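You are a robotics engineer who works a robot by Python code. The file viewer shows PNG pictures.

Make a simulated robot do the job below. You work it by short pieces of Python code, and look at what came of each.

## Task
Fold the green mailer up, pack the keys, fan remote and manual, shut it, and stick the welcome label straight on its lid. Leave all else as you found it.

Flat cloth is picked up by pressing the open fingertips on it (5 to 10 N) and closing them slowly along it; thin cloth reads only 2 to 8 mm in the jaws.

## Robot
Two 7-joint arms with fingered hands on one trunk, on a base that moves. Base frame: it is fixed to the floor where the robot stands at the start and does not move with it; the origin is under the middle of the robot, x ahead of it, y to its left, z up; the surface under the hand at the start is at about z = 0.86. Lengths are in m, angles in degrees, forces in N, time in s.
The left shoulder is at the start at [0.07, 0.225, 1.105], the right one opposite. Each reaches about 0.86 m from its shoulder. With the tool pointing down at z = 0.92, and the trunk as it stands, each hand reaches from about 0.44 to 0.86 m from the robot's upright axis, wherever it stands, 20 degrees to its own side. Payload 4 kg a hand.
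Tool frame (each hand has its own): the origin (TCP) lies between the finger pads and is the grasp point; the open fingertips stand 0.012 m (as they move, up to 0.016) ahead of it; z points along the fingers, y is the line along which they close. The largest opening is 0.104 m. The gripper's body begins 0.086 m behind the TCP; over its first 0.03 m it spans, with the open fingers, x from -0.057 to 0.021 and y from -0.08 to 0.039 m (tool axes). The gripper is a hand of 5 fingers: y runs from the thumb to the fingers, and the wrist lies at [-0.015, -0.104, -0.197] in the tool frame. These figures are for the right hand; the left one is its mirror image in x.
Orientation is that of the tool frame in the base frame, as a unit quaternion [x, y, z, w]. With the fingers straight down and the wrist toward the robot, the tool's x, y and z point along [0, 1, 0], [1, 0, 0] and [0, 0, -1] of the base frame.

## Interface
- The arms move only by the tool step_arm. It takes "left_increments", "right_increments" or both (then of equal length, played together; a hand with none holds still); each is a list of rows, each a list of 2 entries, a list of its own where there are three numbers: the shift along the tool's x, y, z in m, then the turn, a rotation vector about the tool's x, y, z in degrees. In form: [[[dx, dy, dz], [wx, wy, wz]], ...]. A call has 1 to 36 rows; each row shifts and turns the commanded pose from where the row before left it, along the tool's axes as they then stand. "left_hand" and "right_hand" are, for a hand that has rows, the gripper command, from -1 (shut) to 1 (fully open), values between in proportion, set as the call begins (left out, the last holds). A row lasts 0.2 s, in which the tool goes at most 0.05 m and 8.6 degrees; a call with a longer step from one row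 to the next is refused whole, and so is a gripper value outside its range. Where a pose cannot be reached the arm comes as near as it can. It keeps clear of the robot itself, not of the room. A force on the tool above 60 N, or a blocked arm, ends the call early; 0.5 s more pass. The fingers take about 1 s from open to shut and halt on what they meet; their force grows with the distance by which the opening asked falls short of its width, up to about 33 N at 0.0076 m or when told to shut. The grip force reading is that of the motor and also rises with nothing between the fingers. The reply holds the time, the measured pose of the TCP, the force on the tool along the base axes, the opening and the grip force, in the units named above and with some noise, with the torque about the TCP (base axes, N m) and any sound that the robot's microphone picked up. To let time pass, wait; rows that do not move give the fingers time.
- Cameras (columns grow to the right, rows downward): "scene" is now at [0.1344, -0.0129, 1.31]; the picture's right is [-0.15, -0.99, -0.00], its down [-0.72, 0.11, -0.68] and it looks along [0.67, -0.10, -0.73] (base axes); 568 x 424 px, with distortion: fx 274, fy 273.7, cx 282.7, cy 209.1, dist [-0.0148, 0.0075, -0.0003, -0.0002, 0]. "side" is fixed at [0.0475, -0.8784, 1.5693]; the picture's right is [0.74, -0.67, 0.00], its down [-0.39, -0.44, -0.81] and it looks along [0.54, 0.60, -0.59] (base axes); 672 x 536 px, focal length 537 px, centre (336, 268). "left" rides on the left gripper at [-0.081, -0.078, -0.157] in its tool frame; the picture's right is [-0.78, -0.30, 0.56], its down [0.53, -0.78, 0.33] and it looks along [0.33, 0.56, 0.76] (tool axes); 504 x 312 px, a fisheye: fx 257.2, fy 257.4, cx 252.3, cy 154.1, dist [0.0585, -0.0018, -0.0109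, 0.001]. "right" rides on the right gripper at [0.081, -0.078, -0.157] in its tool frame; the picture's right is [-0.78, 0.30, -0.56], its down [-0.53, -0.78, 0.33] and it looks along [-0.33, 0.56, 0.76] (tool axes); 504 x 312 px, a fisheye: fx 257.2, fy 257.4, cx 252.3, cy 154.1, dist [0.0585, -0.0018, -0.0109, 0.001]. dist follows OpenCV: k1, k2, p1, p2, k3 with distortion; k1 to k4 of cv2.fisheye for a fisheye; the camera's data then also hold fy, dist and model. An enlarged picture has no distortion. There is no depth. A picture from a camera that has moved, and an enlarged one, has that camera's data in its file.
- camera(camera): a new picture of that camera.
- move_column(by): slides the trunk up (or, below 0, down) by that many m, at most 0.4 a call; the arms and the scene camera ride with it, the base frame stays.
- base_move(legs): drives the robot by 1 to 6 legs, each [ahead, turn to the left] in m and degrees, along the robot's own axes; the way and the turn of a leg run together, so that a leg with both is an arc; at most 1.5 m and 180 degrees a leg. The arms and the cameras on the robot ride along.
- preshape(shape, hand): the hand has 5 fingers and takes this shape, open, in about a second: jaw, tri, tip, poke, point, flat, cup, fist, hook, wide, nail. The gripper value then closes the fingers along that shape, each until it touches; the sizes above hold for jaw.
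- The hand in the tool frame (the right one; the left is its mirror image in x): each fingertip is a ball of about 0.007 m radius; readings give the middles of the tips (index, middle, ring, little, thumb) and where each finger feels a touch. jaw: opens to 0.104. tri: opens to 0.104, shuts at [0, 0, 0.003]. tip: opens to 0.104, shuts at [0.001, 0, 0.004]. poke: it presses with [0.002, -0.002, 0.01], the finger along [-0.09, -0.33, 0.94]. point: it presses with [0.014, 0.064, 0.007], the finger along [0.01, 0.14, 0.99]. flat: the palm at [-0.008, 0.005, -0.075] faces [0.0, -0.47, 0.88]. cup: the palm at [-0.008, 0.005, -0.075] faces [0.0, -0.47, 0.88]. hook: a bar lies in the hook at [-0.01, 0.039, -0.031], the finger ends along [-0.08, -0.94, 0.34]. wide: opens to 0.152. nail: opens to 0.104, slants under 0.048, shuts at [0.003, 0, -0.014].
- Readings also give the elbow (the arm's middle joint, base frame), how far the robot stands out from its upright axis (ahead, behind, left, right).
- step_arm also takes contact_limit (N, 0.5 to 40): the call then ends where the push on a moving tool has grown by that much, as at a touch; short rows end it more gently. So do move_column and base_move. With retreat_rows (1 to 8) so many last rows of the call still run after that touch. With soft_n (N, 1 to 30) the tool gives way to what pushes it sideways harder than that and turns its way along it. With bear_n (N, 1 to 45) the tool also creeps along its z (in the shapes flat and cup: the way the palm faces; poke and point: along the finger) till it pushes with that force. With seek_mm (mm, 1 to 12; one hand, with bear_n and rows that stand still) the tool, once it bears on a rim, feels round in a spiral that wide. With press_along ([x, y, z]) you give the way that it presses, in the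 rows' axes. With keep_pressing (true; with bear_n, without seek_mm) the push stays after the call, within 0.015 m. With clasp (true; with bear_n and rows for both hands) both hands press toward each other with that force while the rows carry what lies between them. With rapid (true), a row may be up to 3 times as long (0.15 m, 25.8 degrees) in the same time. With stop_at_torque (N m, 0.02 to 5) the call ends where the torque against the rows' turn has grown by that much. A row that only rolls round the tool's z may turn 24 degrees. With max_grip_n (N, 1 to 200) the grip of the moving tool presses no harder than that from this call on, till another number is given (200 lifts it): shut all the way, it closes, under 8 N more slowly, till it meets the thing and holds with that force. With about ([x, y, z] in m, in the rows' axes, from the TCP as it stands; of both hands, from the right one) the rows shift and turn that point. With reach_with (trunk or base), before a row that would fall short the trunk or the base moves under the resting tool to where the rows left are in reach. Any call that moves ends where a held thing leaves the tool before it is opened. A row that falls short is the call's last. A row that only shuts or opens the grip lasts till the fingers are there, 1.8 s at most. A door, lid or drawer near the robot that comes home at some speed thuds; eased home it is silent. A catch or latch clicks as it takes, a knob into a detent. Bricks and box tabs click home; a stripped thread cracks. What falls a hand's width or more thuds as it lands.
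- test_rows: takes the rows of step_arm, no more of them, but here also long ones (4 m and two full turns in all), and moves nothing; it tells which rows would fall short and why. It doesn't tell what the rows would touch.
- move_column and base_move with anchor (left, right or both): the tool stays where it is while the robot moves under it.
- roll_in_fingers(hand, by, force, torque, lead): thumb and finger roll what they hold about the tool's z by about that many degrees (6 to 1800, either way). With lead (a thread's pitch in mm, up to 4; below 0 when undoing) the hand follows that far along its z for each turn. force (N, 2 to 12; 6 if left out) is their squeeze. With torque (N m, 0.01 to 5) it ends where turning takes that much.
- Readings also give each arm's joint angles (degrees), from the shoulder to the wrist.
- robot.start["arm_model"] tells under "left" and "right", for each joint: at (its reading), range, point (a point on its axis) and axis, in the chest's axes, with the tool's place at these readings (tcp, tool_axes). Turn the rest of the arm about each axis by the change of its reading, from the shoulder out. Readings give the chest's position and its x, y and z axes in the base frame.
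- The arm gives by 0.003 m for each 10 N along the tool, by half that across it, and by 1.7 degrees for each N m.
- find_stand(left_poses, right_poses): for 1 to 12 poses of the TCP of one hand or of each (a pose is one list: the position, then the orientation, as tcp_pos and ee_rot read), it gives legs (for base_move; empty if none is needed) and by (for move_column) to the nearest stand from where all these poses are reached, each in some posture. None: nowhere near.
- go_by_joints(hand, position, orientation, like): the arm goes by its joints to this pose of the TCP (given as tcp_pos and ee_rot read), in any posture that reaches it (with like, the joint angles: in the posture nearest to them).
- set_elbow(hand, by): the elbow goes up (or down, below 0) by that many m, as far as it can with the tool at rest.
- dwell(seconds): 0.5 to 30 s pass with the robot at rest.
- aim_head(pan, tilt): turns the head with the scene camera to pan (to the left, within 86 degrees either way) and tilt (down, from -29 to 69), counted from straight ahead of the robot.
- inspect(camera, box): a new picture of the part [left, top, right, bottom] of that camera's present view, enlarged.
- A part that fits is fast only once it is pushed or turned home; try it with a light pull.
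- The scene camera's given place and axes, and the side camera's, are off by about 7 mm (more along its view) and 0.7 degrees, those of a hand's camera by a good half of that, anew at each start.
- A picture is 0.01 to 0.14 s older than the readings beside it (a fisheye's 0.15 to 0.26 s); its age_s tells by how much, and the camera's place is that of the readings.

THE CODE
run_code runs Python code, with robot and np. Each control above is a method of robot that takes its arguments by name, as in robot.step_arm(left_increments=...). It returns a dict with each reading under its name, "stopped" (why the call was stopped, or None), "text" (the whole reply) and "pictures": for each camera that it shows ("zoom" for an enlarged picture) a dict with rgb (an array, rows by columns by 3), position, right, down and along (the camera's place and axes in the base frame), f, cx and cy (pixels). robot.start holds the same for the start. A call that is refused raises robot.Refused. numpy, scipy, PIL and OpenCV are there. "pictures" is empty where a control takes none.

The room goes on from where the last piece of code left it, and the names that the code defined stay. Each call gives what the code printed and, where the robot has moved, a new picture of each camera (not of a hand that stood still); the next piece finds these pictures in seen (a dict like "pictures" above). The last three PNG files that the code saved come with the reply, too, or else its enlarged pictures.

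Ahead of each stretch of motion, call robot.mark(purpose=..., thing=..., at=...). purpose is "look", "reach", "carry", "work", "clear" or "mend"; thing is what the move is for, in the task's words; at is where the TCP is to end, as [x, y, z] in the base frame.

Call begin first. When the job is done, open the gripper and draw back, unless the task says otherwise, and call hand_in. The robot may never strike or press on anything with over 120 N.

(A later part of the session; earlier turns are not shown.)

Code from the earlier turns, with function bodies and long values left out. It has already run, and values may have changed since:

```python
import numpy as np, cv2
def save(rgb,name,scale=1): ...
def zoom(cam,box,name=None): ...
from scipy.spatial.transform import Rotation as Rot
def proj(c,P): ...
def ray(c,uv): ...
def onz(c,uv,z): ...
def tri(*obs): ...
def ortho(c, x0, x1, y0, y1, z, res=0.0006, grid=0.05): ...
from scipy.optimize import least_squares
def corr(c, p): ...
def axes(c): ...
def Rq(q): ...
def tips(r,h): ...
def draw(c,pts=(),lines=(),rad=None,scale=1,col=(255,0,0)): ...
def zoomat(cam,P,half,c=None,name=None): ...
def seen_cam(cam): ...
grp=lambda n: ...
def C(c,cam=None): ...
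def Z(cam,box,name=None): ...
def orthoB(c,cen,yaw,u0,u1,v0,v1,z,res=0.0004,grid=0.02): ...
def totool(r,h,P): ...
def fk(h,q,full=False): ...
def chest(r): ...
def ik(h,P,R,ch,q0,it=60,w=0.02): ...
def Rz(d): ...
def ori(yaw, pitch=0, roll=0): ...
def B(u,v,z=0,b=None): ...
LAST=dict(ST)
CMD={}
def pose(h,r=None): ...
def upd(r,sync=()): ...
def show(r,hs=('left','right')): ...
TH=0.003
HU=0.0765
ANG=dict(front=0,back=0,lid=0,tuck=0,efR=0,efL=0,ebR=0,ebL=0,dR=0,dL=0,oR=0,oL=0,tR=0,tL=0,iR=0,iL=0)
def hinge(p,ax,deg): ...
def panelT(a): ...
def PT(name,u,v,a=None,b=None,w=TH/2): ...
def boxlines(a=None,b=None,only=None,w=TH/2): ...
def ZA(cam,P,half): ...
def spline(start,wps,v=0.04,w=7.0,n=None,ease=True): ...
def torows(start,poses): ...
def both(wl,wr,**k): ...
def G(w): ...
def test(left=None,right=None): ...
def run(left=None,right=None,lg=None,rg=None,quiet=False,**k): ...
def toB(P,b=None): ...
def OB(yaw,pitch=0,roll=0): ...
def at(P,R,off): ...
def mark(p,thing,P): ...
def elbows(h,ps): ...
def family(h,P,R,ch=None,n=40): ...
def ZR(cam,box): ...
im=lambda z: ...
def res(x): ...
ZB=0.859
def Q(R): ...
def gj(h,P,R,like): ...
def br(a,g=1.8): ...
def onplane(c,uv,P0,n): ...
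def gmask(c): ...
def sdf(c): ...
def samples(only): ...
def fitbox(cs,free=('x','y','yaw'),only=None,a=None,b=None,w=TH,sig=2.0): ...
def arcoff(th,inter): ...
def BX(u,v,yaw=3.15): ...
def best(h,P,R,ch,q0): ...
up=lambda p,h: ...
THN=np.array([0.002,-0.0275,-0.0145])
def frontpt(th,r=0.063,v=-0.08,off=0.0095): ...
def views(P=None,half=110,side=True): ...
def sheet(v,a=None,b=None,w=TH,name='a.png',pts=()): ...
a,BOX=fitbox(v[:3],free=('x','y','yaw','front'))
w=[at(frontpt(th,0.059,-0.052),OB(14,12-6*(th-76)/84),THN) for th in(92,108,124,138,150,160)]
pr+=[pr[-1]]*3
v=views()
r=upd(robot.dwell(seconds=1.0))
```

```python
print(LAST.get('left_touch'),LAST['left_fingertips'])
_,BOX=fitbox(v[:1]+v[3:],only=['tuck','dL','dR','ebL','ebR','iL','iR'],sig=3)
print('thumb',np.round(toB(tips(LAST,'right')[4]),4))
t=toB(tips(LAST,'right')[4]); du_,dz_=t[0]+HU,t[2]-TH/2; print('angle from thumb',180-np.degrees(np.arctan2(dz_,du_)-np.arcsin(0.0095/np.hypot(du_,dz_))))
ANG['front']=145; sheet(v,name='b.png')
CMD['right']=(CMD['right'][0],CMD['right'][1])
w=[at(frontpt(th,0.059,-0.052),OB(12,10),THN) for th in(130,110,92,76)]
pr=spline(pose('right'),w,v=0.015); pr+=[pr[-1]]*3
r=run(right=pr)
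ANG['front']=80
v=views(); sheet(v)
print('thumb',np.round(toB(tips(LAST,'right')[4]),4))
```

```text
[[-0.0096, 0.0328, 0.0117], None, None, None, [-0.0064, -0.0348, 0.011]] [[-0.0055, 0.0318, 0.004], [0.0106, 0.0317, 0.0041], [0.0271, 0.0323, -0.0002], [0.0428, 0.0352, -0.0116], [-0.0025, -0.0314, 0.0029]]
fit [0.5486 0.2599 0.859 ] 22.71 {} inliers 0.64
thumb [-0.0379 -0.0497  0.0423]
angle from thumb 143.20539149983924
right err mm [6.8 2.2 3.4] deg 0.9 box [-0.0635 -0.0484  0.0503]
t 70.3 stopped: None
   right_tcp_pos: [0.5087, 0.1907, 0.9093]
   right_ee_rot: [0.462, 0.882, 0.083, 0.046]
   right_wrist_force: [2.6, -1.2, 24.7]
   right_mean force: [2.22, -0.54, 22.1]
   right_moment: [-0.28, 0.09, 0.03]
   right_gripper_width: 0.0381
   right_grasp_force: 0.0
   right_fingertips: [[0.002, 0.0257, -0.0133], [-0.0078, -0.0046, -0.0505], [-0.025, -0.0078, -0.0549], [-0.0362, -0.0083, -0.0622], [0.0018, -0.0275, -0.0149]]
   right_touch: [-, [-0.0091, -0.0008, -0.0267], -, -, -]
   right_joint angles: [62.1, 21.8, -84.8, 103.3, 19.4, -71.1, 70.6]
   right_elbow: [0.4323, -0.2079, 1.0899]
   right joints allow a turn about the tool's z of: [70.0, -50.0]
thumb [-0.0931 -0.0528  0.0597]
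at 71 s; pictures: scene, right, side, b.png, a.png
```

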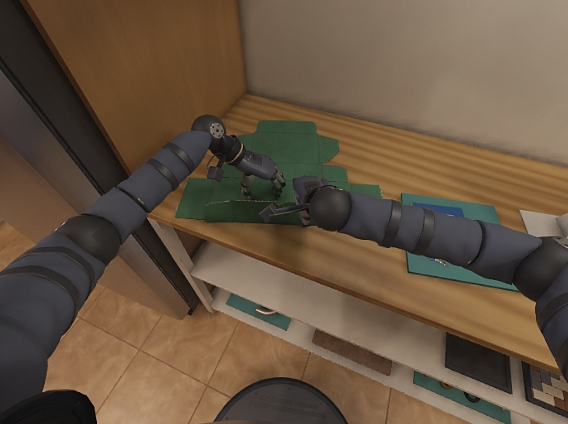

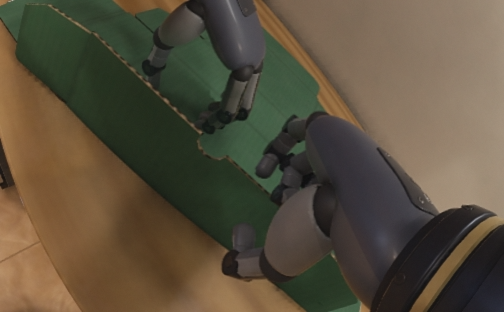

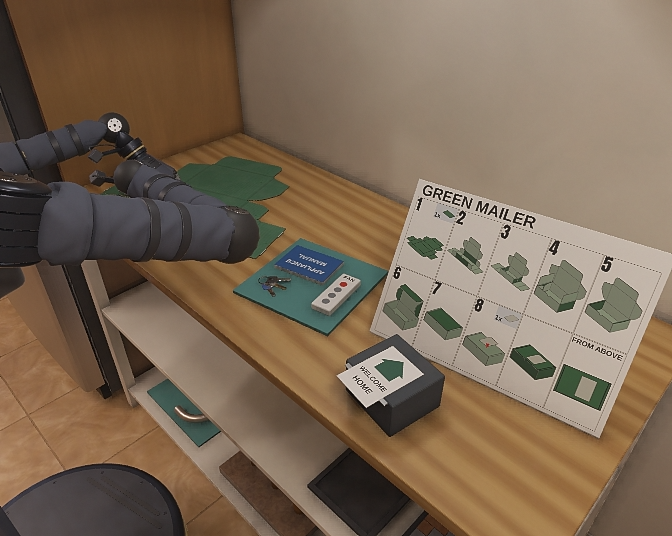

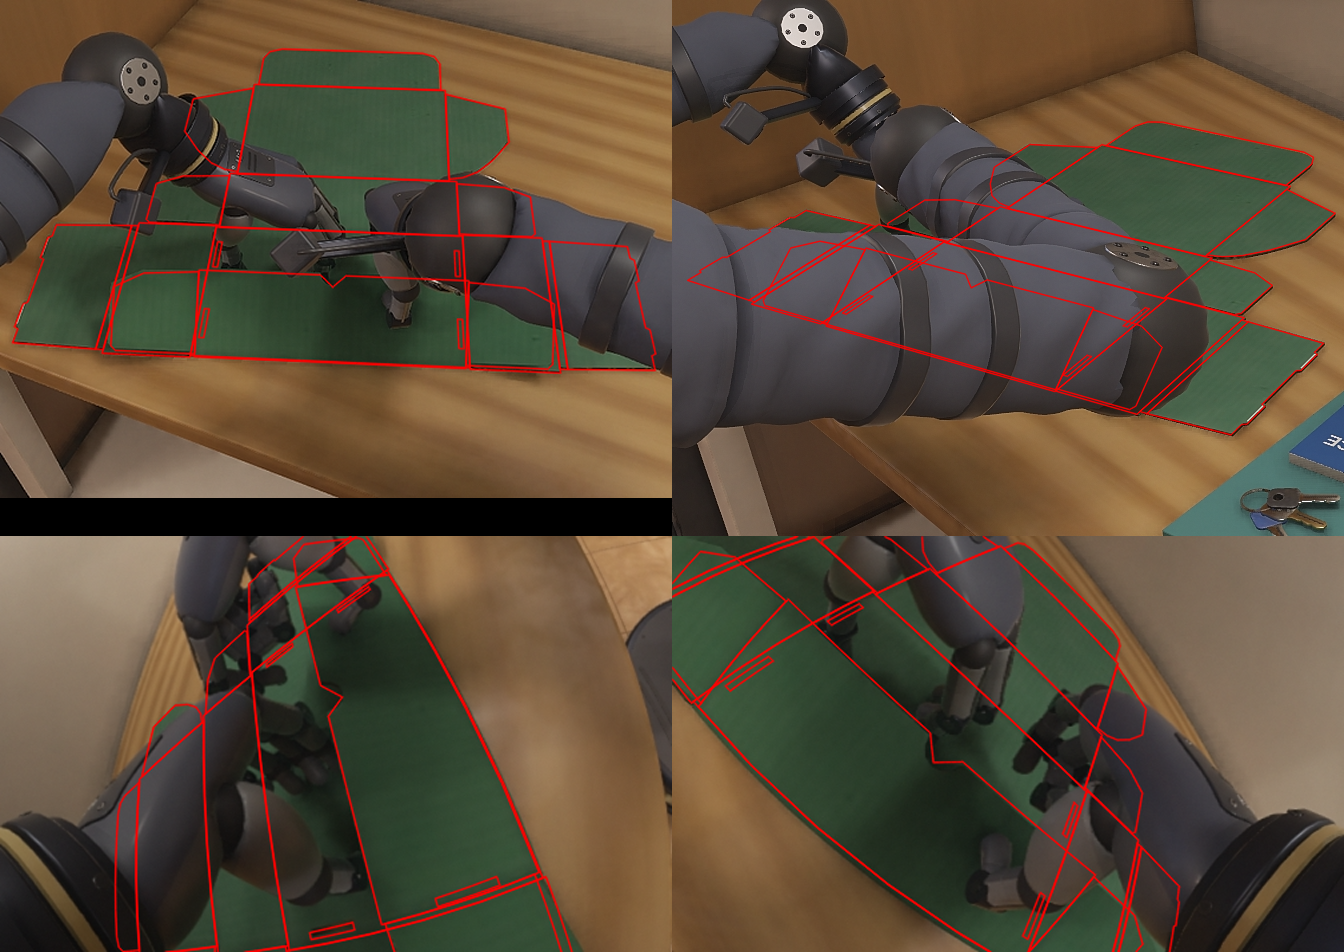

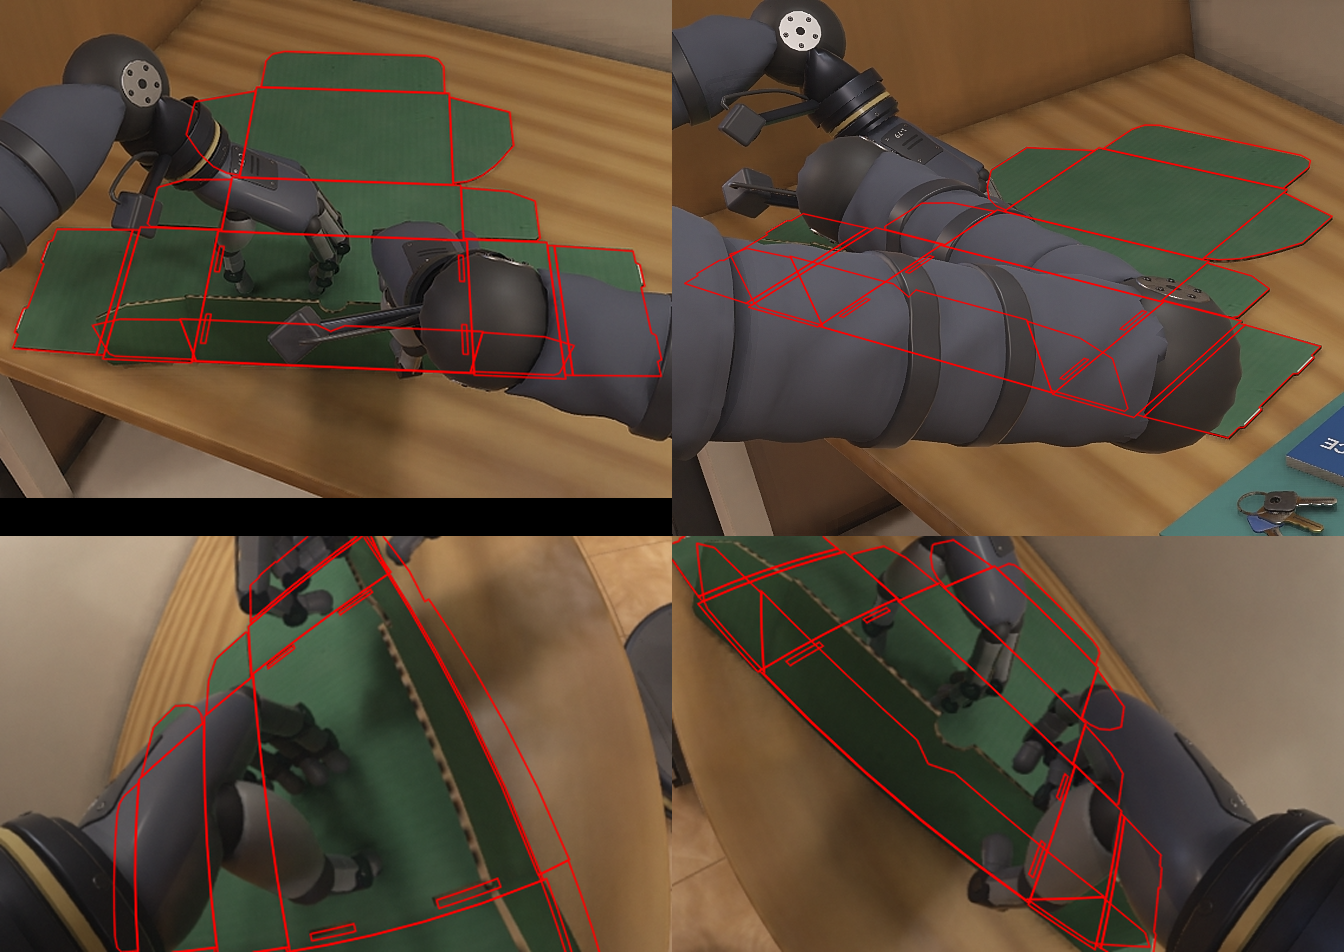

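```python
def run(left=None,right=None,lg=None,rg=None,quiet=False,**k):
    hs=[]
    for h,ps,g in(('left',left,lg),('right',right,rg)):
        if ps:
            k[h+'_increments']=torows(CMD[h],ps); hs.append(h)
            if g is not None: k[h+'_hand']=g
    r=upd(robot.step_arm(**k))
    for h,ps in(('left',left),('right',right)):
        if ps:
            CMD[h]=ps[-1]; p,R=pose(h); e=p-ps[-1][0]; ea=np.degrees(Rot.from_matrix(R@ps[-1][1].T).magnitude())
            F=np.array(LAST[h+'_wrist_force'])
            if r['stopped'] or k.get('bear_n'): CMD[h]=(p-F*0.00025,R)
            elif np.linalg.norm(F)<1.8 and (np.linalg.norm(e)>0.003 or ea>1.0) and 'short' not in r['text']: CMD[h]=(p,R)
            if not quiet: print(h,'err mm',np.round(e*1000,1),'deg',round(ea,1),'box',np.round(toB(p),4))
    if not quiet: show(r,hs)
    elif r['stopped']: print('stopped',r['stopped'])
    return r
CMD['right']=(pr[-1][0]+np.array([0.0057,0.0011,-0.0114]),pr[-1][1])
g=at(B(-0.104,-0.056,0.072),OB(12,14),THN)
mark('clear','green mailer',g[0])
pr=spline(CMD['right'],[up(CMD['right'],0.018),g],v=0.015); pr+=[pr[-1]]*2
r=run(right=pr)
ANG['front']=88
v=views(); sheet(v)
print('thumb',np.round(toB(tips(LAST,'right')[4]),4))
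```

```text
right err mm [ 0.6 -1.4 -1.7] deg 0.2 box [-0.074  -0.0532  0.0629]
t 73.0 stopped: None
   right_tcp_pos: [0.5009, 0.1822, 0.9219]
   right_ee_rot: [0.461, 0.879, 0.108, 0.058]
   right_wrist_force: [0.4, -0.1, 1.3]
   right_mean force: [-0.01, -0.24, -0.02]
   right_moment: [-0.01, 0.04, 0.01]
   right_gripper_width: 0.0381
   right_grasp_force: 0.1
   right_fingertips: [[0.0024, 0.0271, -0.013], [-0.0089, -0.0032, -0.047], [-0.025, -0.0078, -0.0549], [-0.0362, -0.0083, -0.0622], [0.0018, -0.0275, -0.0149]]
   right_joint angles: [61.2, 23.9, -84.5, 108.8, 15.1, -73.2, 72.7]
   right_elbow: [0.429, -0.2207, 1.0826]
   right joints allow a turn about the tool's z of: [60.0, -60.0]
thumb [-0.104  -0.0577  0.0707]
at 73 s; pictures: scene, right, side, a.png
```

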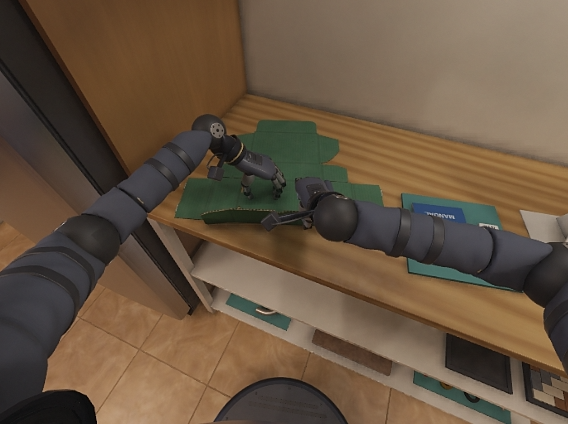

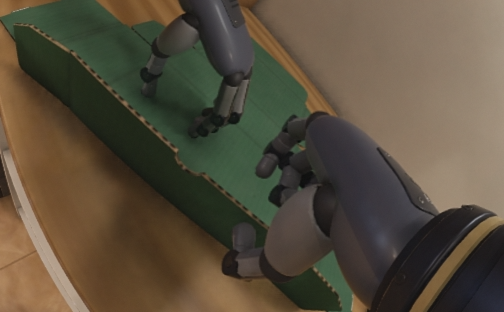

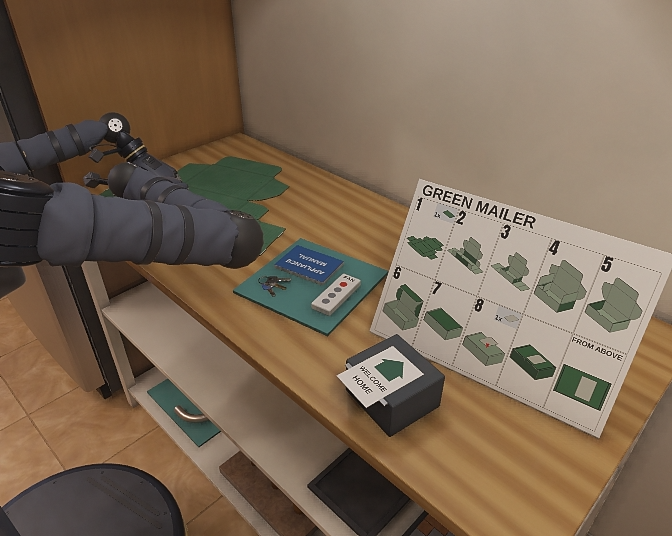

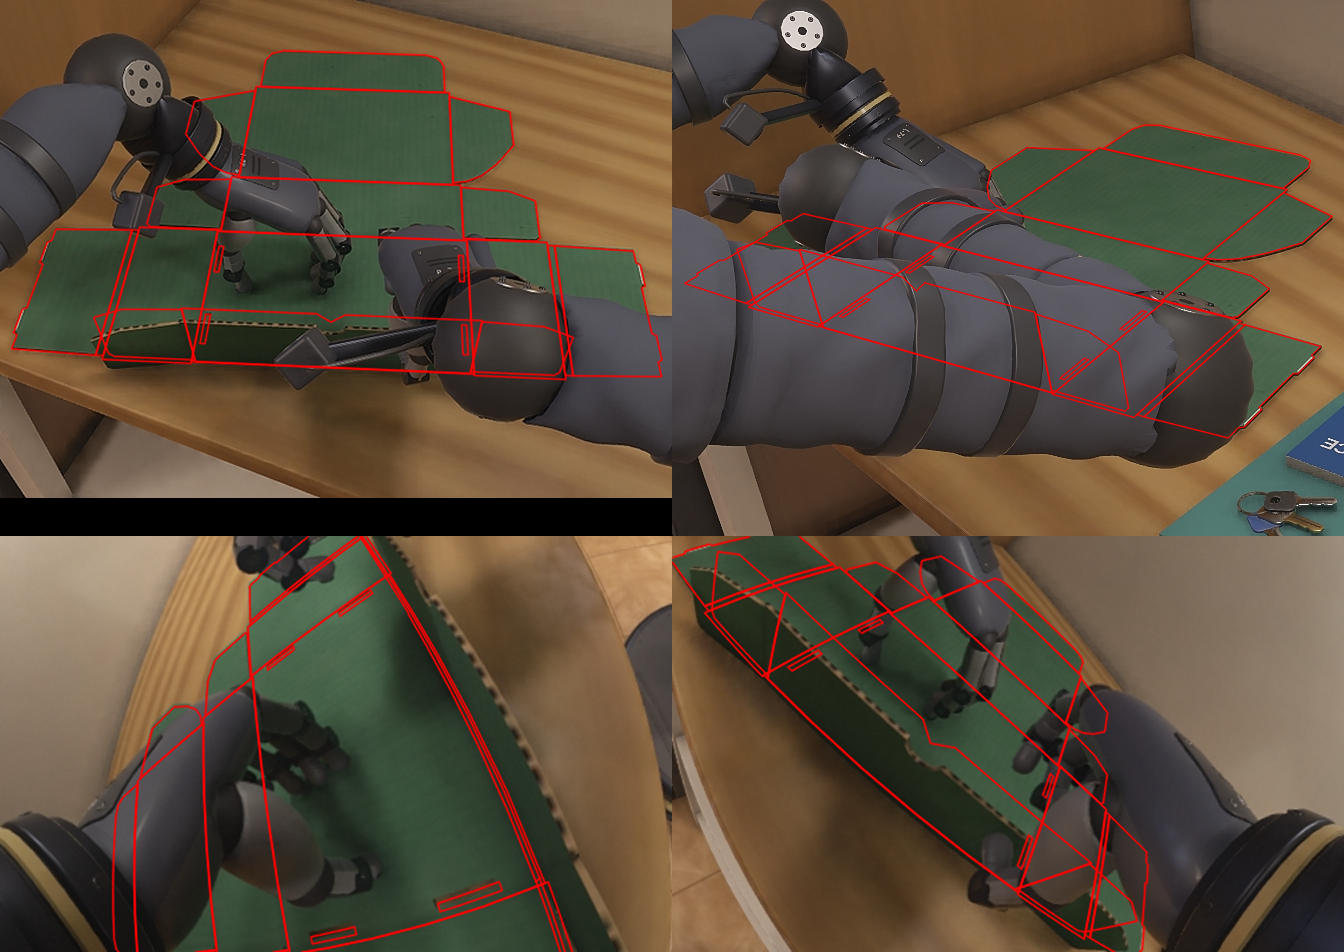

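```python
def tanmask(c):
    return None
def fitpts(picks,free,a=None,b=None):
    a=dict(a or ANG); b=dict(b or BOX)
    def st(p):
        aa=dict(a); bb=dict(c=b['c'].copy(),yaw=b['yaw'])
        for k,v in zip(free,p):
            if k=='x': bb['c'][0]+=v/1000
            elif k=='y': bb['c'][1]+=v/1000
            elif k=='yaw': bb['yaw']+=v
            else: aa[k]+=v
        return aa,bb
    def f(p):
        aa,bb=st(p); return np.concatenate([proj(c,PT(n,u,v,aa,bb))[0]-uv for c,n,u,v,uv in picks])
    s=least_squares(f,np.zeros(len(free))+.01,diff_step=None); aa,bb=st(s.x)
    print({k:round(float(aa[k]),1) for k in free if k in aa},np.round(bb['c'],4),round(bb['yaw'],2),'res',np.round(s.fun,1)); return aa,bb
a=dict(ANG); a['front']=80; a['efL']=-14; a['efR']=-14
z1=Z('right',[0,10,200,190]); z2=Z('right',[200,170,400,312]); z3=ZA('scene',PT('front',-.15,0.08),56)
save(np.hstack([br(draw(z1,lines=boxlines(a,only=['front','efL','efR']))),br(draw(z2,lines=boxlines(a,only=['front','efL','efR'])))]),'a.png'); save(br(draw(z3,lines=boxlines(a,only=['front','efL','efR']),scale=2)),'b.png')
```

```text
at 73 s; pictures: a.png, b.png
```

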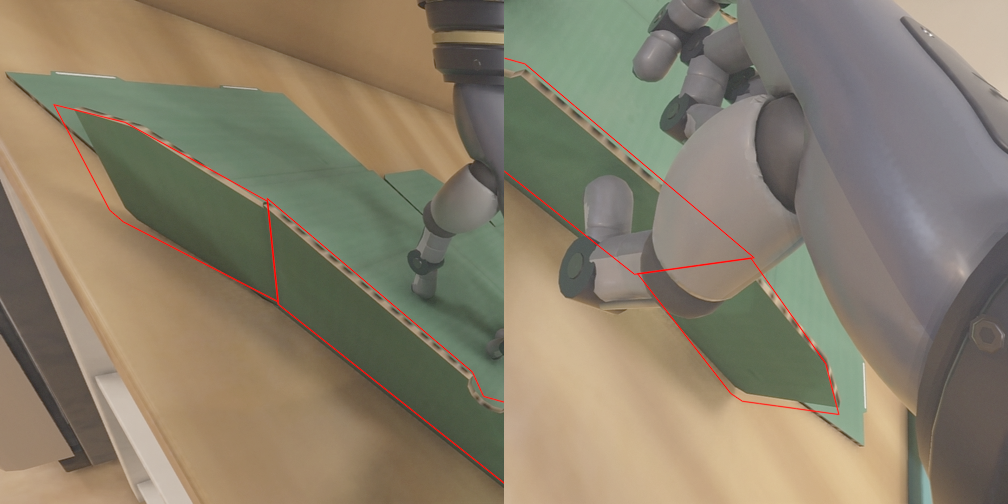

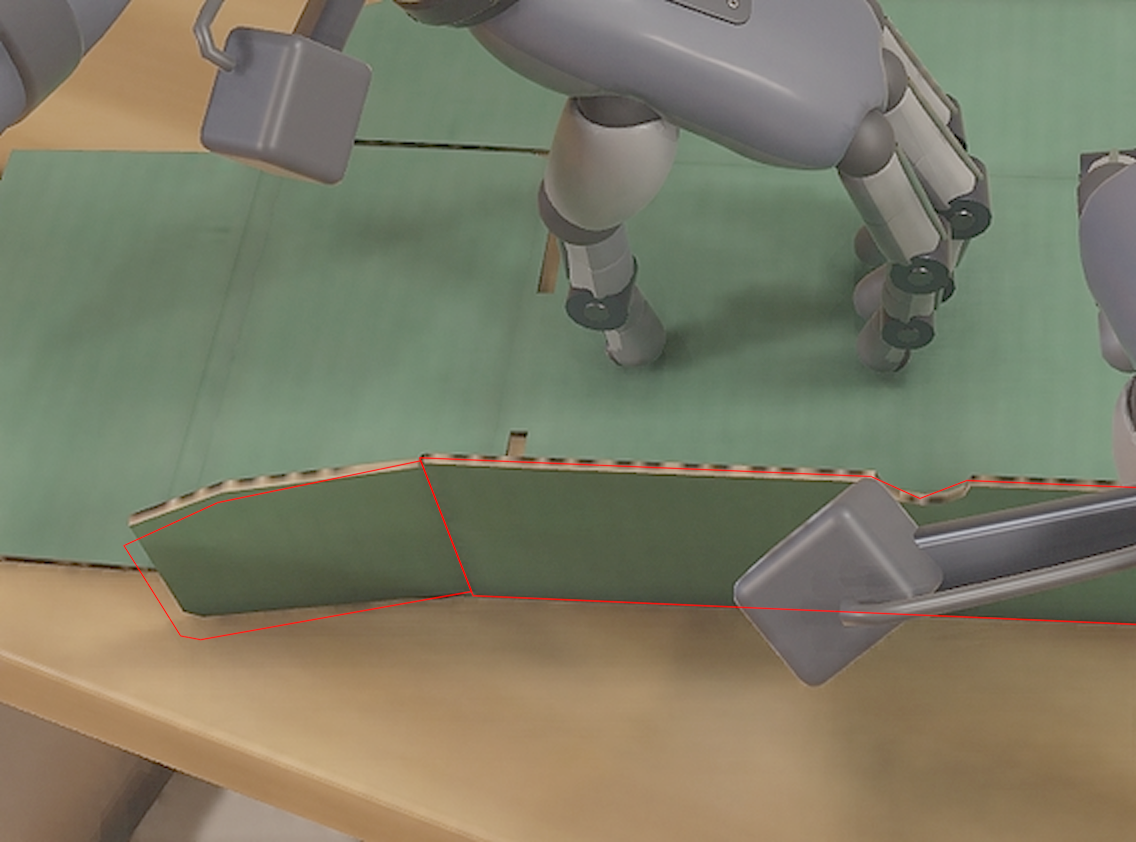

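```python
ANG.update(front=80,efL=-8,efR=-12)
FF=np.array([0,0.882,0.471]); FN=np.array([0,-0.471,0.882]); PAD=np.array([-0.008,0.005,-0.075])+FF*0.105
def flatR(f,n):
    f=np.array(f,float); f/=np.linalg.norm(f); n=np.array(n,float); n=n-f*(f@n); n/=np.linalg.norm(n)
    return np.stack([np.cross(f,n),f,n],1)@np.stack([[1,0,0],FF,FN],1).T
def Rx(d): return Rot.from_euler('x',d,degrees=True).as_matrix()
def Ry(d): return Rot.from_euler('y',d,degrees=True).as_matrix()
def palmup(th,tau,psi,r,b,v=-0.09):
    R=Rz(b['yaw'])@Ry(-th)@Rz(-psi)@Rx(-tau)@flatR([0,1,0],[0,0,1]); t=np.radians(th)
    return at(B(HU+r*np.cos(t),v,TH/2+r*np.sin(t),b),R,PAD)
def palmdown(th,yaw,tau,r,b,v=-0.09):
    R=Rz(b['yaw']+yaw-90)@Rx(-tau)@flatR([0,1,0],[0,0,-1]); t=np.radians(th)
    return at(B(HU+r*np.cos(t)+.0095*np.sin(t),v,TH/2+r*np.sin(t)-.0095*np.cos(t),b),R,PAD-FN*0.008+[0.02,0,0])
ch=chest(LAST); qR=np.array(LAST['right_joint angles'])
for b in(dict(c=np.array([0.47,0.235,ZB]),yaw=-8),):
    for nm,seq in(('up',[palmup(th,tau,psi,r,b) for th,tau,psi,r in[(25,18,0,.11),(50,10,0,.1),(75,0,0,.09),(100,-5,0,.085),(125,-8,0,.08),(143,-8,0,.08)]]),
                  ('down',[palmdown(th,y,tau,r,b) for th,y,tau,r in[(10,90,8,.1),(35,105,10,.09),(60,118,12,.085),(90,120,12,.08),(120,120,15,.08),(143,115,18,.08)]])):
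        f=family('right',*seq[0],n=30); f.sort(key=lambda t:-t[0]); print(nm,len(f))
        for m,q,el in f[:2]:
            for P,R in seq:
                q,e,a,pts=ik('right',P,R,ch,q,it=30,w=0.02); print('   ',np.round(q).astype(int),round(e,3),'elbow',np.round(pts[3],2),'wrist',np.round(pts[5],3))
            print()
```

```text
up 18
    [  23   23  -20   72  -53   58 -122] 0.0 elbow [ 0.3  -0.27  0.96] wrist [ 0.578 -0.137  0.928]
    [  18   18  -11   75  -60   71 -143] 0.0 elbow [ 0.27 -0.25  0.94] wrist [ 0.563 -0.137  0.925]
    [  20   15   -8   73  -67   86 -165] 0.0 elbow [ 0.28 -0.23  0.94] wrist [ 0.572 -0.132  0.926]
    [  18   11   -3   79  -83   94 -171] 0.007 elbow [ 0.27 -0.22  0.93] wrist [ 0.562 -0.124  0.951]
    [  16   19  -13   89  -88   84 -171] 0.018 elbow [ 0.26 -0.26  0.94] wrist [ 0.535 -0.115  0.973]
    [  15   28  -25   96  -90   68 -171] 0.024 elbow [ 0.27 -0.31  0.95] wrist [ 0.502 -0.109  0.978]

    [  22   22  -17   72  -56   59 -120] 0.0 elbow [ 0.3  -0.26  0.95] wrist [ 0.578 -0.137  0.928]
    [  18   17   -9   75  -62   72 -143] 0.0 elbow [ 0.27 -0.25  0.94] wrist [ 0.563 -0.137  0.925]
    [  20   15   -7   73  -68   86 -165] 0.0 elbow [ 0.28 -0.23  0.94] wrist [ 0.572 -0.132  0.926]
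    [  18   11   -3   79  -83   94 -171] 0.007 elbow [ 0.27 -0.22  0.93] wrist [ 0.562 -0.124  0.951]
    [  16   19  -13   89  -88   84 -171] 0.018 elbow [ 0.26 -0.26  0.94] wrist [ 0.535 -0.115  0.973]
    [  15   28  -25   96  -90   68 -171] 0.024 elbow [ 0.27 -0.31  0.95] wrist [ 0.502 -0.109  0.978]

down 21
    [ 41  33 -50  62 -73  47 106] 0.0 elbow [ 0.37 -0.29  1.03] wrist [ 0.624 -0.13   0.952]
    [ 52  30 -55  53 -68  63  97] 0.0 elbow [ 0.4  -0.27  1.06] wrist [ 0.668 -0.117  0.997]
    [ 60  27 -62  46 -64  74  90] 0.0 elbow [ 0.43 -0.24  1.09] wrist [ 0.692 -0.091  1.03 ]
    [ 59  33 -66  61 -62  69  96] 0.0 elbow [ 0.42 -0.27  1.09] wrist [ 0.659 -0.082  1.042]
    [ 59  38 -71  75 -64  62 105] 0.0 elbow [ 0.41 -0.3   1.1 ] wrist [ 0.616 -0.071  1.048]
    [ 58  43 -76  87 -71  52 116] 0.0 elbow [ 0.41 -0.33  1.1 ] wrist [ 0.569 -0.07   1.042]

    [ 39  31 -44  62 102 -50 -73] 0.0 elbow [ 0.36 -0.29  1.02] wrist [ 0.624 -0.13   0.952]
    [ 47  27 -41  53 100 -69 -81] 0.0 elbow [ 0.39 -0.25  1.04] wrist [ 0.668 -0.117  0.997]
    [ 54  23 -43  46  99 -81 -87] 0.0 elbow [ 0.41 -0.23  1.06] wrist [ 0.692 -0.091  1.03 ]
    [ 49  27 -44  61 100 -79 -80] 0.0 elbow [ 0.4  -0.25  1.05] wrist [ 0.659 -0.082  1.042]
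    [ 46  31 -47  75  98 -75 -71] 0.0 elbow [ 0.39 -0.28  1.04] wrist [ 0.616 -0.071  1.048]
    [ 41  36 -49  87  92 -67 -61] 0.0 elbow [ 0.37 -0.31  1.03] wrist [ 0.569 -0.07   1.042]
at 73 s; pictures: none, as the robot has not moved
```

```python
Pm,Rm=pose('left'); CMD['left']=(Pm-np.array(LAST['left_wrist_force'])*0.00025,Rm)
CMD['right']=pose('right')
gl=(B(-0.080,0.012,0.024),OB(0,8))
wl=[(Pm+[0,0,0.035],Rm),(B(-0.02,0.04,0.10),OB(-50,3)),(B(-0.089,0.012,0.103),OB(-3,8)),gl]
Rw=Rz(75-90)@Rx(-10)@flatR([0,1,0],[0,0,-1]); gw=at(np.array([0.625,-0.07,0.99]),Rw,PAD)
wr=[(CMD['right'][0]+[0,-0.01,0.035],CMD['right'][1]),(np.array([0.55,0.02,1.02]),Rot.from_matrix(np.array([CMD['right'][1],Rw])).mean().as_matrix()),gw]
pl,pr=both(wl,wr,v=0.035); print(len(pl),np.round(gw[0],3)); test(pl,pr)
for h,ps in(('left',pl),('right',pr)):
    for q,e,el in elbows(h,ps)[::5]+elbows(h,ps)[-1:]: print(h,np.round(q),round(e,3),np.round(el,2))
for (p,R),(p2,R2) in zip(pl,pr): print(np.round(toB(p+R@np.array([0,-.033,.003])),3),np.round(toB(p+R@np.array([.01,.033,.003])),3),np.round(toB(p2),3))
```

```text
19 [ 0.595 -0.15   0.935]
every row is in reach
left fingertips at the last pose, as now bent (base frame): [[0.501, 0.25, 0.875], [0.495, 0.266, 0.875], [0.488, 0.28, 0.879], [0.483, 0.296, 0.891], [0.438, 0.231, 0.867]]
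right fingertips at the last pose, as now bent (base frame): [[0.599, -0.127, 0.957], [0.6, -0.168, 0.981], [0.614, -0.178, 0.987], [0.624, -0.184, 0.993], [0.586, -0.178, 0.943]]
left [ 51.  26. -46.  68.  79. -74. -56.] 0.0 [0.19 0.44 1.06]
left [ 51.  35. -47.  91.  69. -69. -17.] 0.0 [0.16 0.47 1.07]
left [ 46.  37. -50. 112.  38. -74.  32.] 0.0 [0.14 0.47 1.05]
left [ 45.  29. -58. 121.  14. -97.  65.] 0.0 [0.16 0.44 1.03]
left [ 39.  29. -63. 113.   6. -88.  70.] 0.0 [0.14 0.43 1.01]
right [ 62.  24. -84. 110.  16. -74.  72.] 0.0 [ 0.43 -0.22  1.09]
right [ 67.  42. -77. 121.  32. -64.  57.] 0.0 [ 0.42 -0.32  1.14]
right [ 70.  65. -76. 118.  65. -38.  20.] 0.0 [ 0.36 -0.43  1.18]
right [ 59.  75. -71. 103. 116. -34. -46.] 0.0 [ 0.32 -0.47  1.18]
right [ 47.  73. -62.  92. 130. -42. -69.] 0.0 [ 0.31 -0.47  1.16]
[0.004 0.082 0.019] [0.021 0.018 0.019] [-0.075 -0.055  0.072]
[0.004 0.082 0.045] [0.021 0.017 0.045] [-0.077 -0.06   0.092]
[-0.001  0.081  0.06 ] [0.022 0.018 0.06 ] [-0.08  -0.069  0.106]
[-0.008  0.079  0.072] [0.021 0.019 0.073] [-0.082 -0.084  0.119]
[-0.016  0.076  0.082] [0.019 0.019 0.084] [-0.084 -0.104  0.131]
[-0.025  0.073  0.089] [0.016 0.02  0.092] [-0.085 -0.128  0.141]
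[-0.034  0.069  0.094] [0.012 0.02  0.097] [-0.087 -0.154  0.15 ]
[-0.043  0.064  0.095] [0.008 0.021 0.099] [-0.088 -0.179  0.156]
[-0.054  0.058  0.096] [0.001 0.021 0.1  ] [-0.09  -0.204  0.16 ]
[-0.067  0.052  0.096] [-0.008  0.02   0.101] [-0.092 -0.226  0.161]
[-0.08   0.044  0.096] [-0.019  0.019  0.102] [-0.094 -0.247  0.159]
[-0.094  0.036  0.096] [-0.03   0.018  0.103] [-0.097 -0.268  0.155]
[-0.106  0.028  0.096] [-0.04   0.017  0.103] [-0.099 -0.289  0.148]
[-0.115  0.021  0.096] [-0.049  0.017  0.104] [-0.102 -0.31   0.14 ]
[-0.12   0.016  0.096] [-0.054  0.019  0.104] [-0.105 -0.331  0.128]
[-0.121  0.013  0.092] [-0.055  0.02   0.101] [-0.108 -0.351  0.115]
[-0.118  0.012  0.064] [-0.053  0.021  0.073] [-0.111 -0.372  0.098]
[-0.114  0.012  0.03 ] [-0.049  0.022  0.039] [-0.114 -0.389  0.083]
[-0.112  0.012  0.016] [-0.047  0.022  0.026] [-0.115 -0.396  0.076]
at 73 s; pictures: scene, side
```

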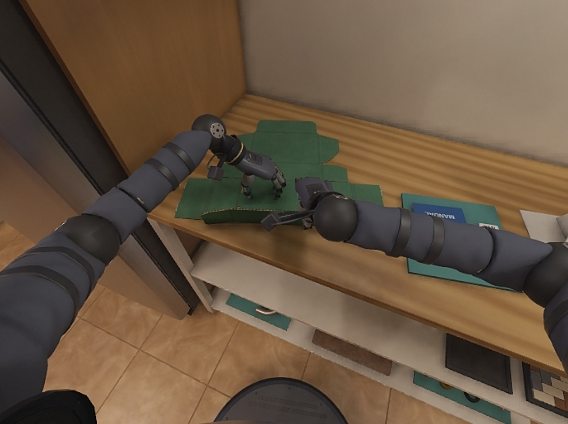

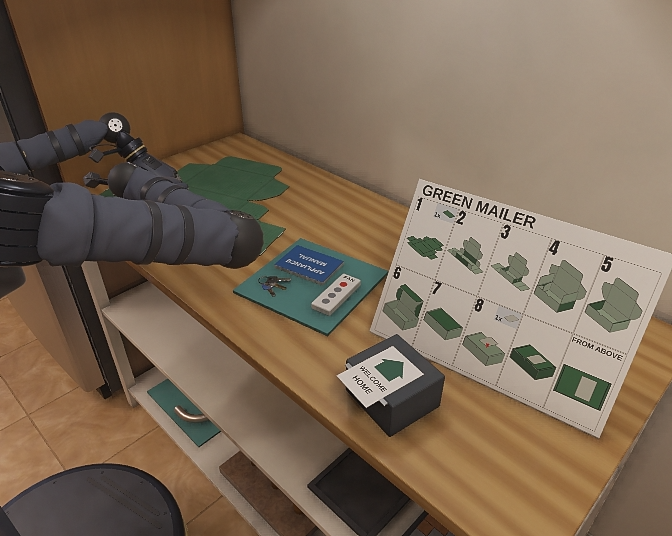

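```python
mark('reach','green mailer',gl[0])
r=run(left=pl,right=pr,lg=G(0.05))
r=upd(robot.preshape(shape='flat',hand='right')); show(r,('right',))
T=tips(LAST,'right'); FT_=np.array(LAST['right_fingertips']); print('f,n coords',np.round(np.c_[FT_[:,0],(FT_-PAD)@FF,(FT_-PAD)@FN],4))
print(np.round(toB(tips(LAST,'left')),4))
v=views(); sheet(v)
z1=ZA('scene',T.mean(0),70); z2=ZA('side',T.mean(0),100); save(np.hstack([br(draw(z1,T,rad=.008)),br(draw(z2,T,rad=.008))[50:471]]),'b.png')
```

```text
left err mm [-3.8  2.4 -7. ] deg 0.6 box [-0.0825  0.0157  0.017 ]
right err mm [-0.   1.6  0.6] deg 0.1 box [-0.1145 -0.3946  0.077 ]
t 78.2 stopped: None
   left_tcp_pos: [0.4664, 0.2425, 0.876]
   left_ee_rot: [0.553, 0.831, 0.056, 0.034]
   left_wrist_force: [-0.5, 0.4, 4.2]
   left_moment: [-0.06, 0.13, -0.01]
   left_gripper_width: 0.0497
   left_grasp_force: 0.2
   left_fingertips: [[-0.0058, 0.0312, 0.0041], [0.0106, 0.0317, 0.0041], [0.0271, 0.0323, -0.0002], [0.0428, 0.0352, -0.0116], [0.0005, -0.0326, 0.0023]]
   left_touch: [-, -, -, -, [-0.0032, -0.0367, 0.0121]]
   left_joint angles: [29.5, 24.3, -52.2, 113.2, 0.2, -88.0, 59.4]
   left_elbow: [0.1136, 0.4003, 0.9685]
   right_tcp_pos: [0.5953, -0.1483, 0.936]
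   right_ee_rot: [0.129, 0.979, 0.157, 0.02]
   right_wrist_force: [0.0, 0.6, 0.6]
   right_moment: [-0.01, 0.02, -0.01]
   right_gripper_width: 0.0381
   right_grasp_force: 0.0
   right_fingertips: [[0.0024, 0.0271, -0.013], [-0.0089, -0.0032, -0.047], [-0.025, -0.0078, -0.0549], [-0.0362, -0.0083, -0.0622], [0.0018, -0.0275, -0.0149]]
   right_joint angles: [59.0, 75.2, -77.0, 93.0, 136.0, -39.5, -72.5]
   right_elbow: [0.317, -0.4664, 1.1833]
   left joints allow a turn about the tool's z of: [240.0, -60.0]
   right joints allow a turn about the tool's z of: [20.0, -140.0]
t 79.1 stopped: None
   right_tcp_pos: [0.5954, -0.148, 0.9362]
   right_ee_rot: [0.129, 0.979, 0.156, 0.02]
   right_wrist_force: [0.1, -0.4, 0.4]
   right_moment: [-0.02, 0.03, 0.0]
   right_gripper_width: 0.0962
   right_grasp_force: 0.1
   right_fingertips: [[0.011, 0.0945, -0.0216], [-0.0106, 0.0992, -0.0126], [-0.0325, 0.09, -0.0161], [-0.0522, 0.0643, -0.0269], [0.0472, 0.0529, -0.0462]]
   right_joint angles: [59.0, 75.1, -77.0, 93.0, 136.0, -39.5, -72.5]
   right_elbow: [0.317, -0.4664, 1.1833]
f,n coords [[ 0.011  -0.0009  0.0049]
 [-0.0106  0.0075  0.0107]
 [-0.0325 -0.0023  0.0119]
 [-0.0522 -0.03    0.0145]
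 [ 0.0472 -0.0492  0.0028]]
[[-0.0509  0.0103  0.0172]
 [-0.0504  0.0267  0.0173]
 [-0.0504  0.0432  0.0218]
 [-0.049   0.0588  0.0335]
 [-0.1144  0.0166  0.0107]]
at 79 s; pictures: scene, right, left, side, a.png, b.png
```

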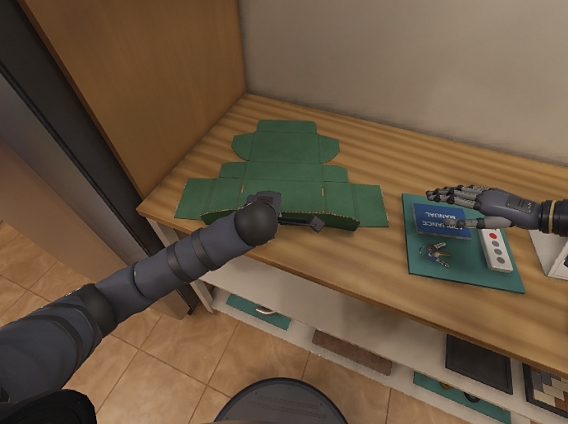

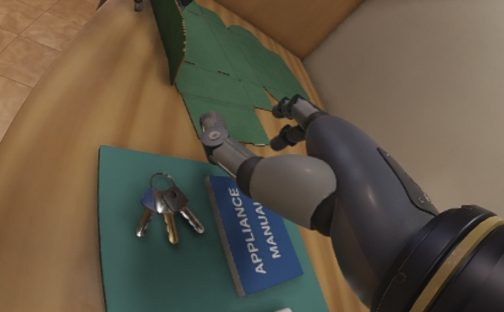

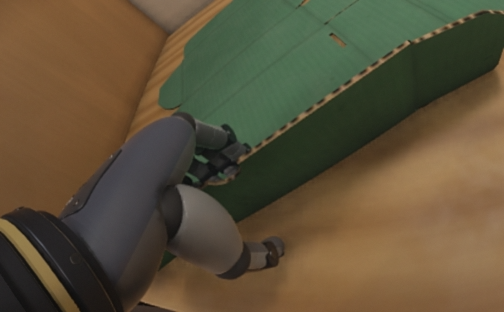

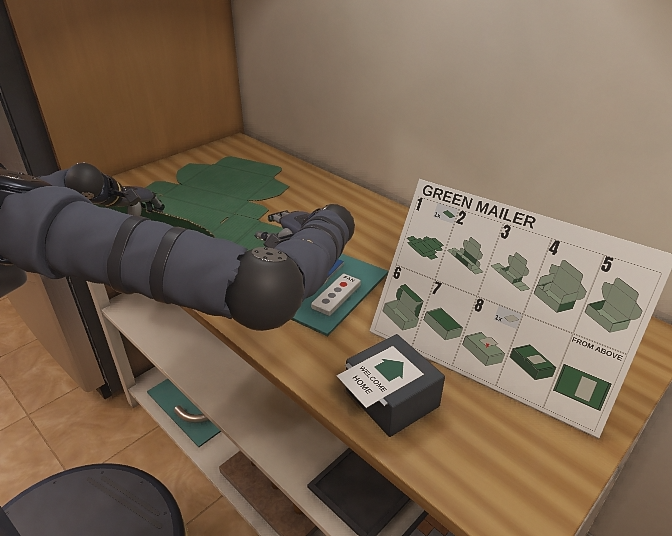

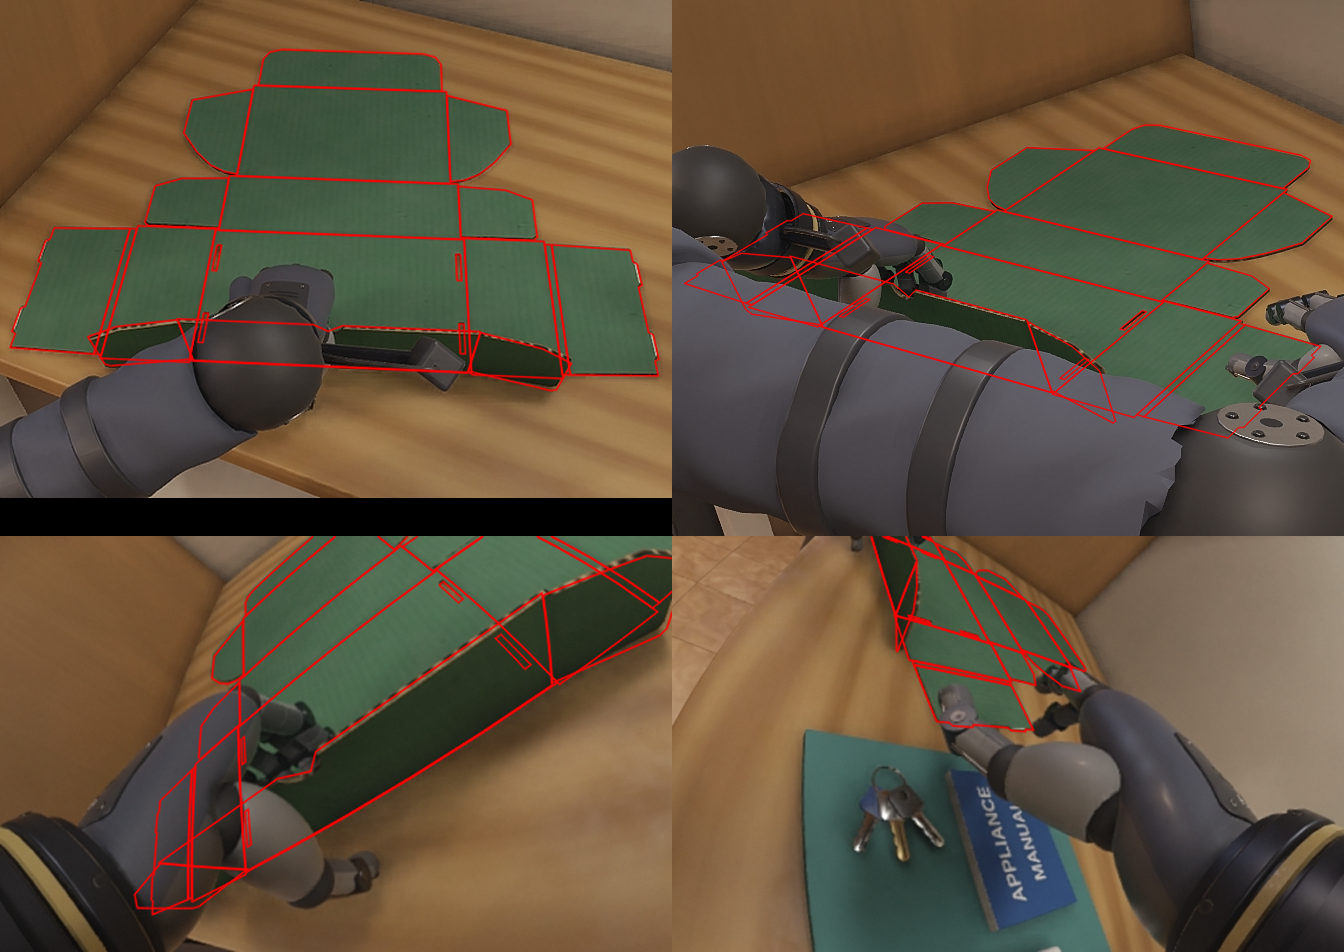

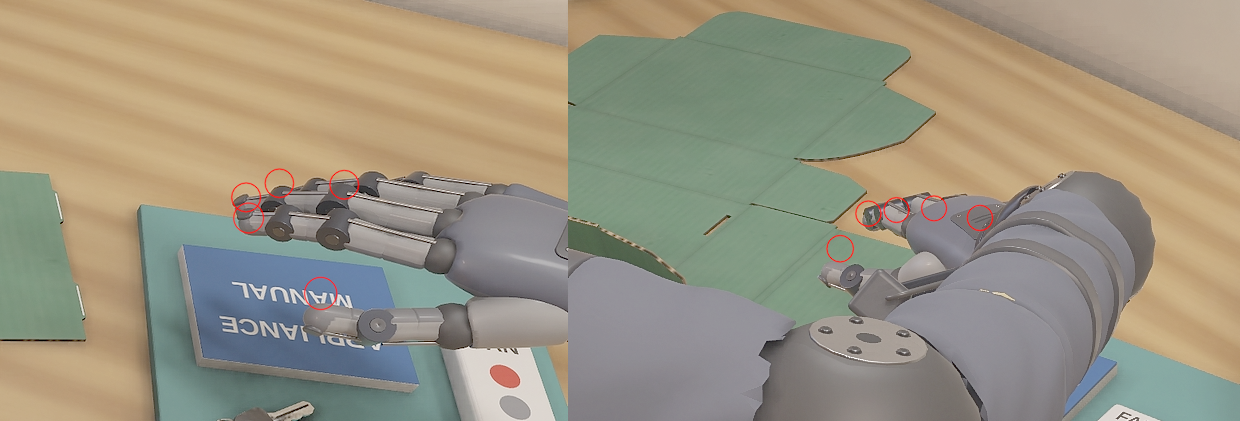

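```python
Pm,Rm=pose('left'); CMD['left']=(Pm-np.array(LAST['left_wrist_force'])*0.0004,Rm); CMD['right']=pose('right')
gl=(B(-0.0802,0.014,0.0225),OB(0,10))
pl=spline(CMD['left'],[gl],n=2,ease=False); pl+=[pl[-1]]*4
r=run(left=pl,lg=-1,max_grip_n=20)
FT_=np.array(LAST['right_fingertips']); print('f,n coords',np.round(np.c_[FT_[:,0],(FT_-PAD)@FF,(FT_-PAD)@FN],4))
v=views(); _,BOX=fitbox([v[0],v[3]],only=['tuck','dL','dR','ebL','ebR','iL','iR']); sheet(v)
```

```text
left err mm [ 1.7 -0.2 -0.1] deg 0.2 box [-0.0787  0.0131  0.0224]
t 80.8 stopped: None
   left_tcp_pos: [0.4709, 0.2416, 0.8814]
   left_ee_rot: [0.551, 0.83, 0.074, 0.048]
   left_wrist_force: [-0.7, -0.3, 0.3]
   left_mean force: [-0.14, -0.22, -0.07]
   left_moment: [0.0, -0.02, 0.03]
   left_gripper_width: 0.0013
   left_grasp_force: 0.0
   left_fingertips: [[-0.0061, 0.0084, 0.0042], [0.011, 0.0095, 0.0041], [0.0274, 0.0093, -0.0001], [0.0426, 0.0138, -0.0125], [-0.0001, -0.0102, 0.0044]]
   left_touch: [-, -, -, -, [0.0002, -0.0019, 0.0023]]
   left_joint angles: [29.2, 24.3, -52.8, 113.8, -2.4, -87.1, 60.3]
   left_elbow: [0.1165, 0.3975, 0.9675]
   left joints allow a turn about the tool's z of: [250.0, -60.0]
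f,n coords [[ 0.0115  0.0001  0.0013]
 [-0.0111  0.0102  0.0014]
 [-0.0333 -0.0002  0.0018]
 [-0.0544 -0.0241  0.0009]
 [ 0.0404 -0.0465  0.0002]]
fit [0.5484 0.2599 0.859 ] 22.7 {} inliers 0.6
at 81 s; pictures: scene, right, left, side, a.png
```

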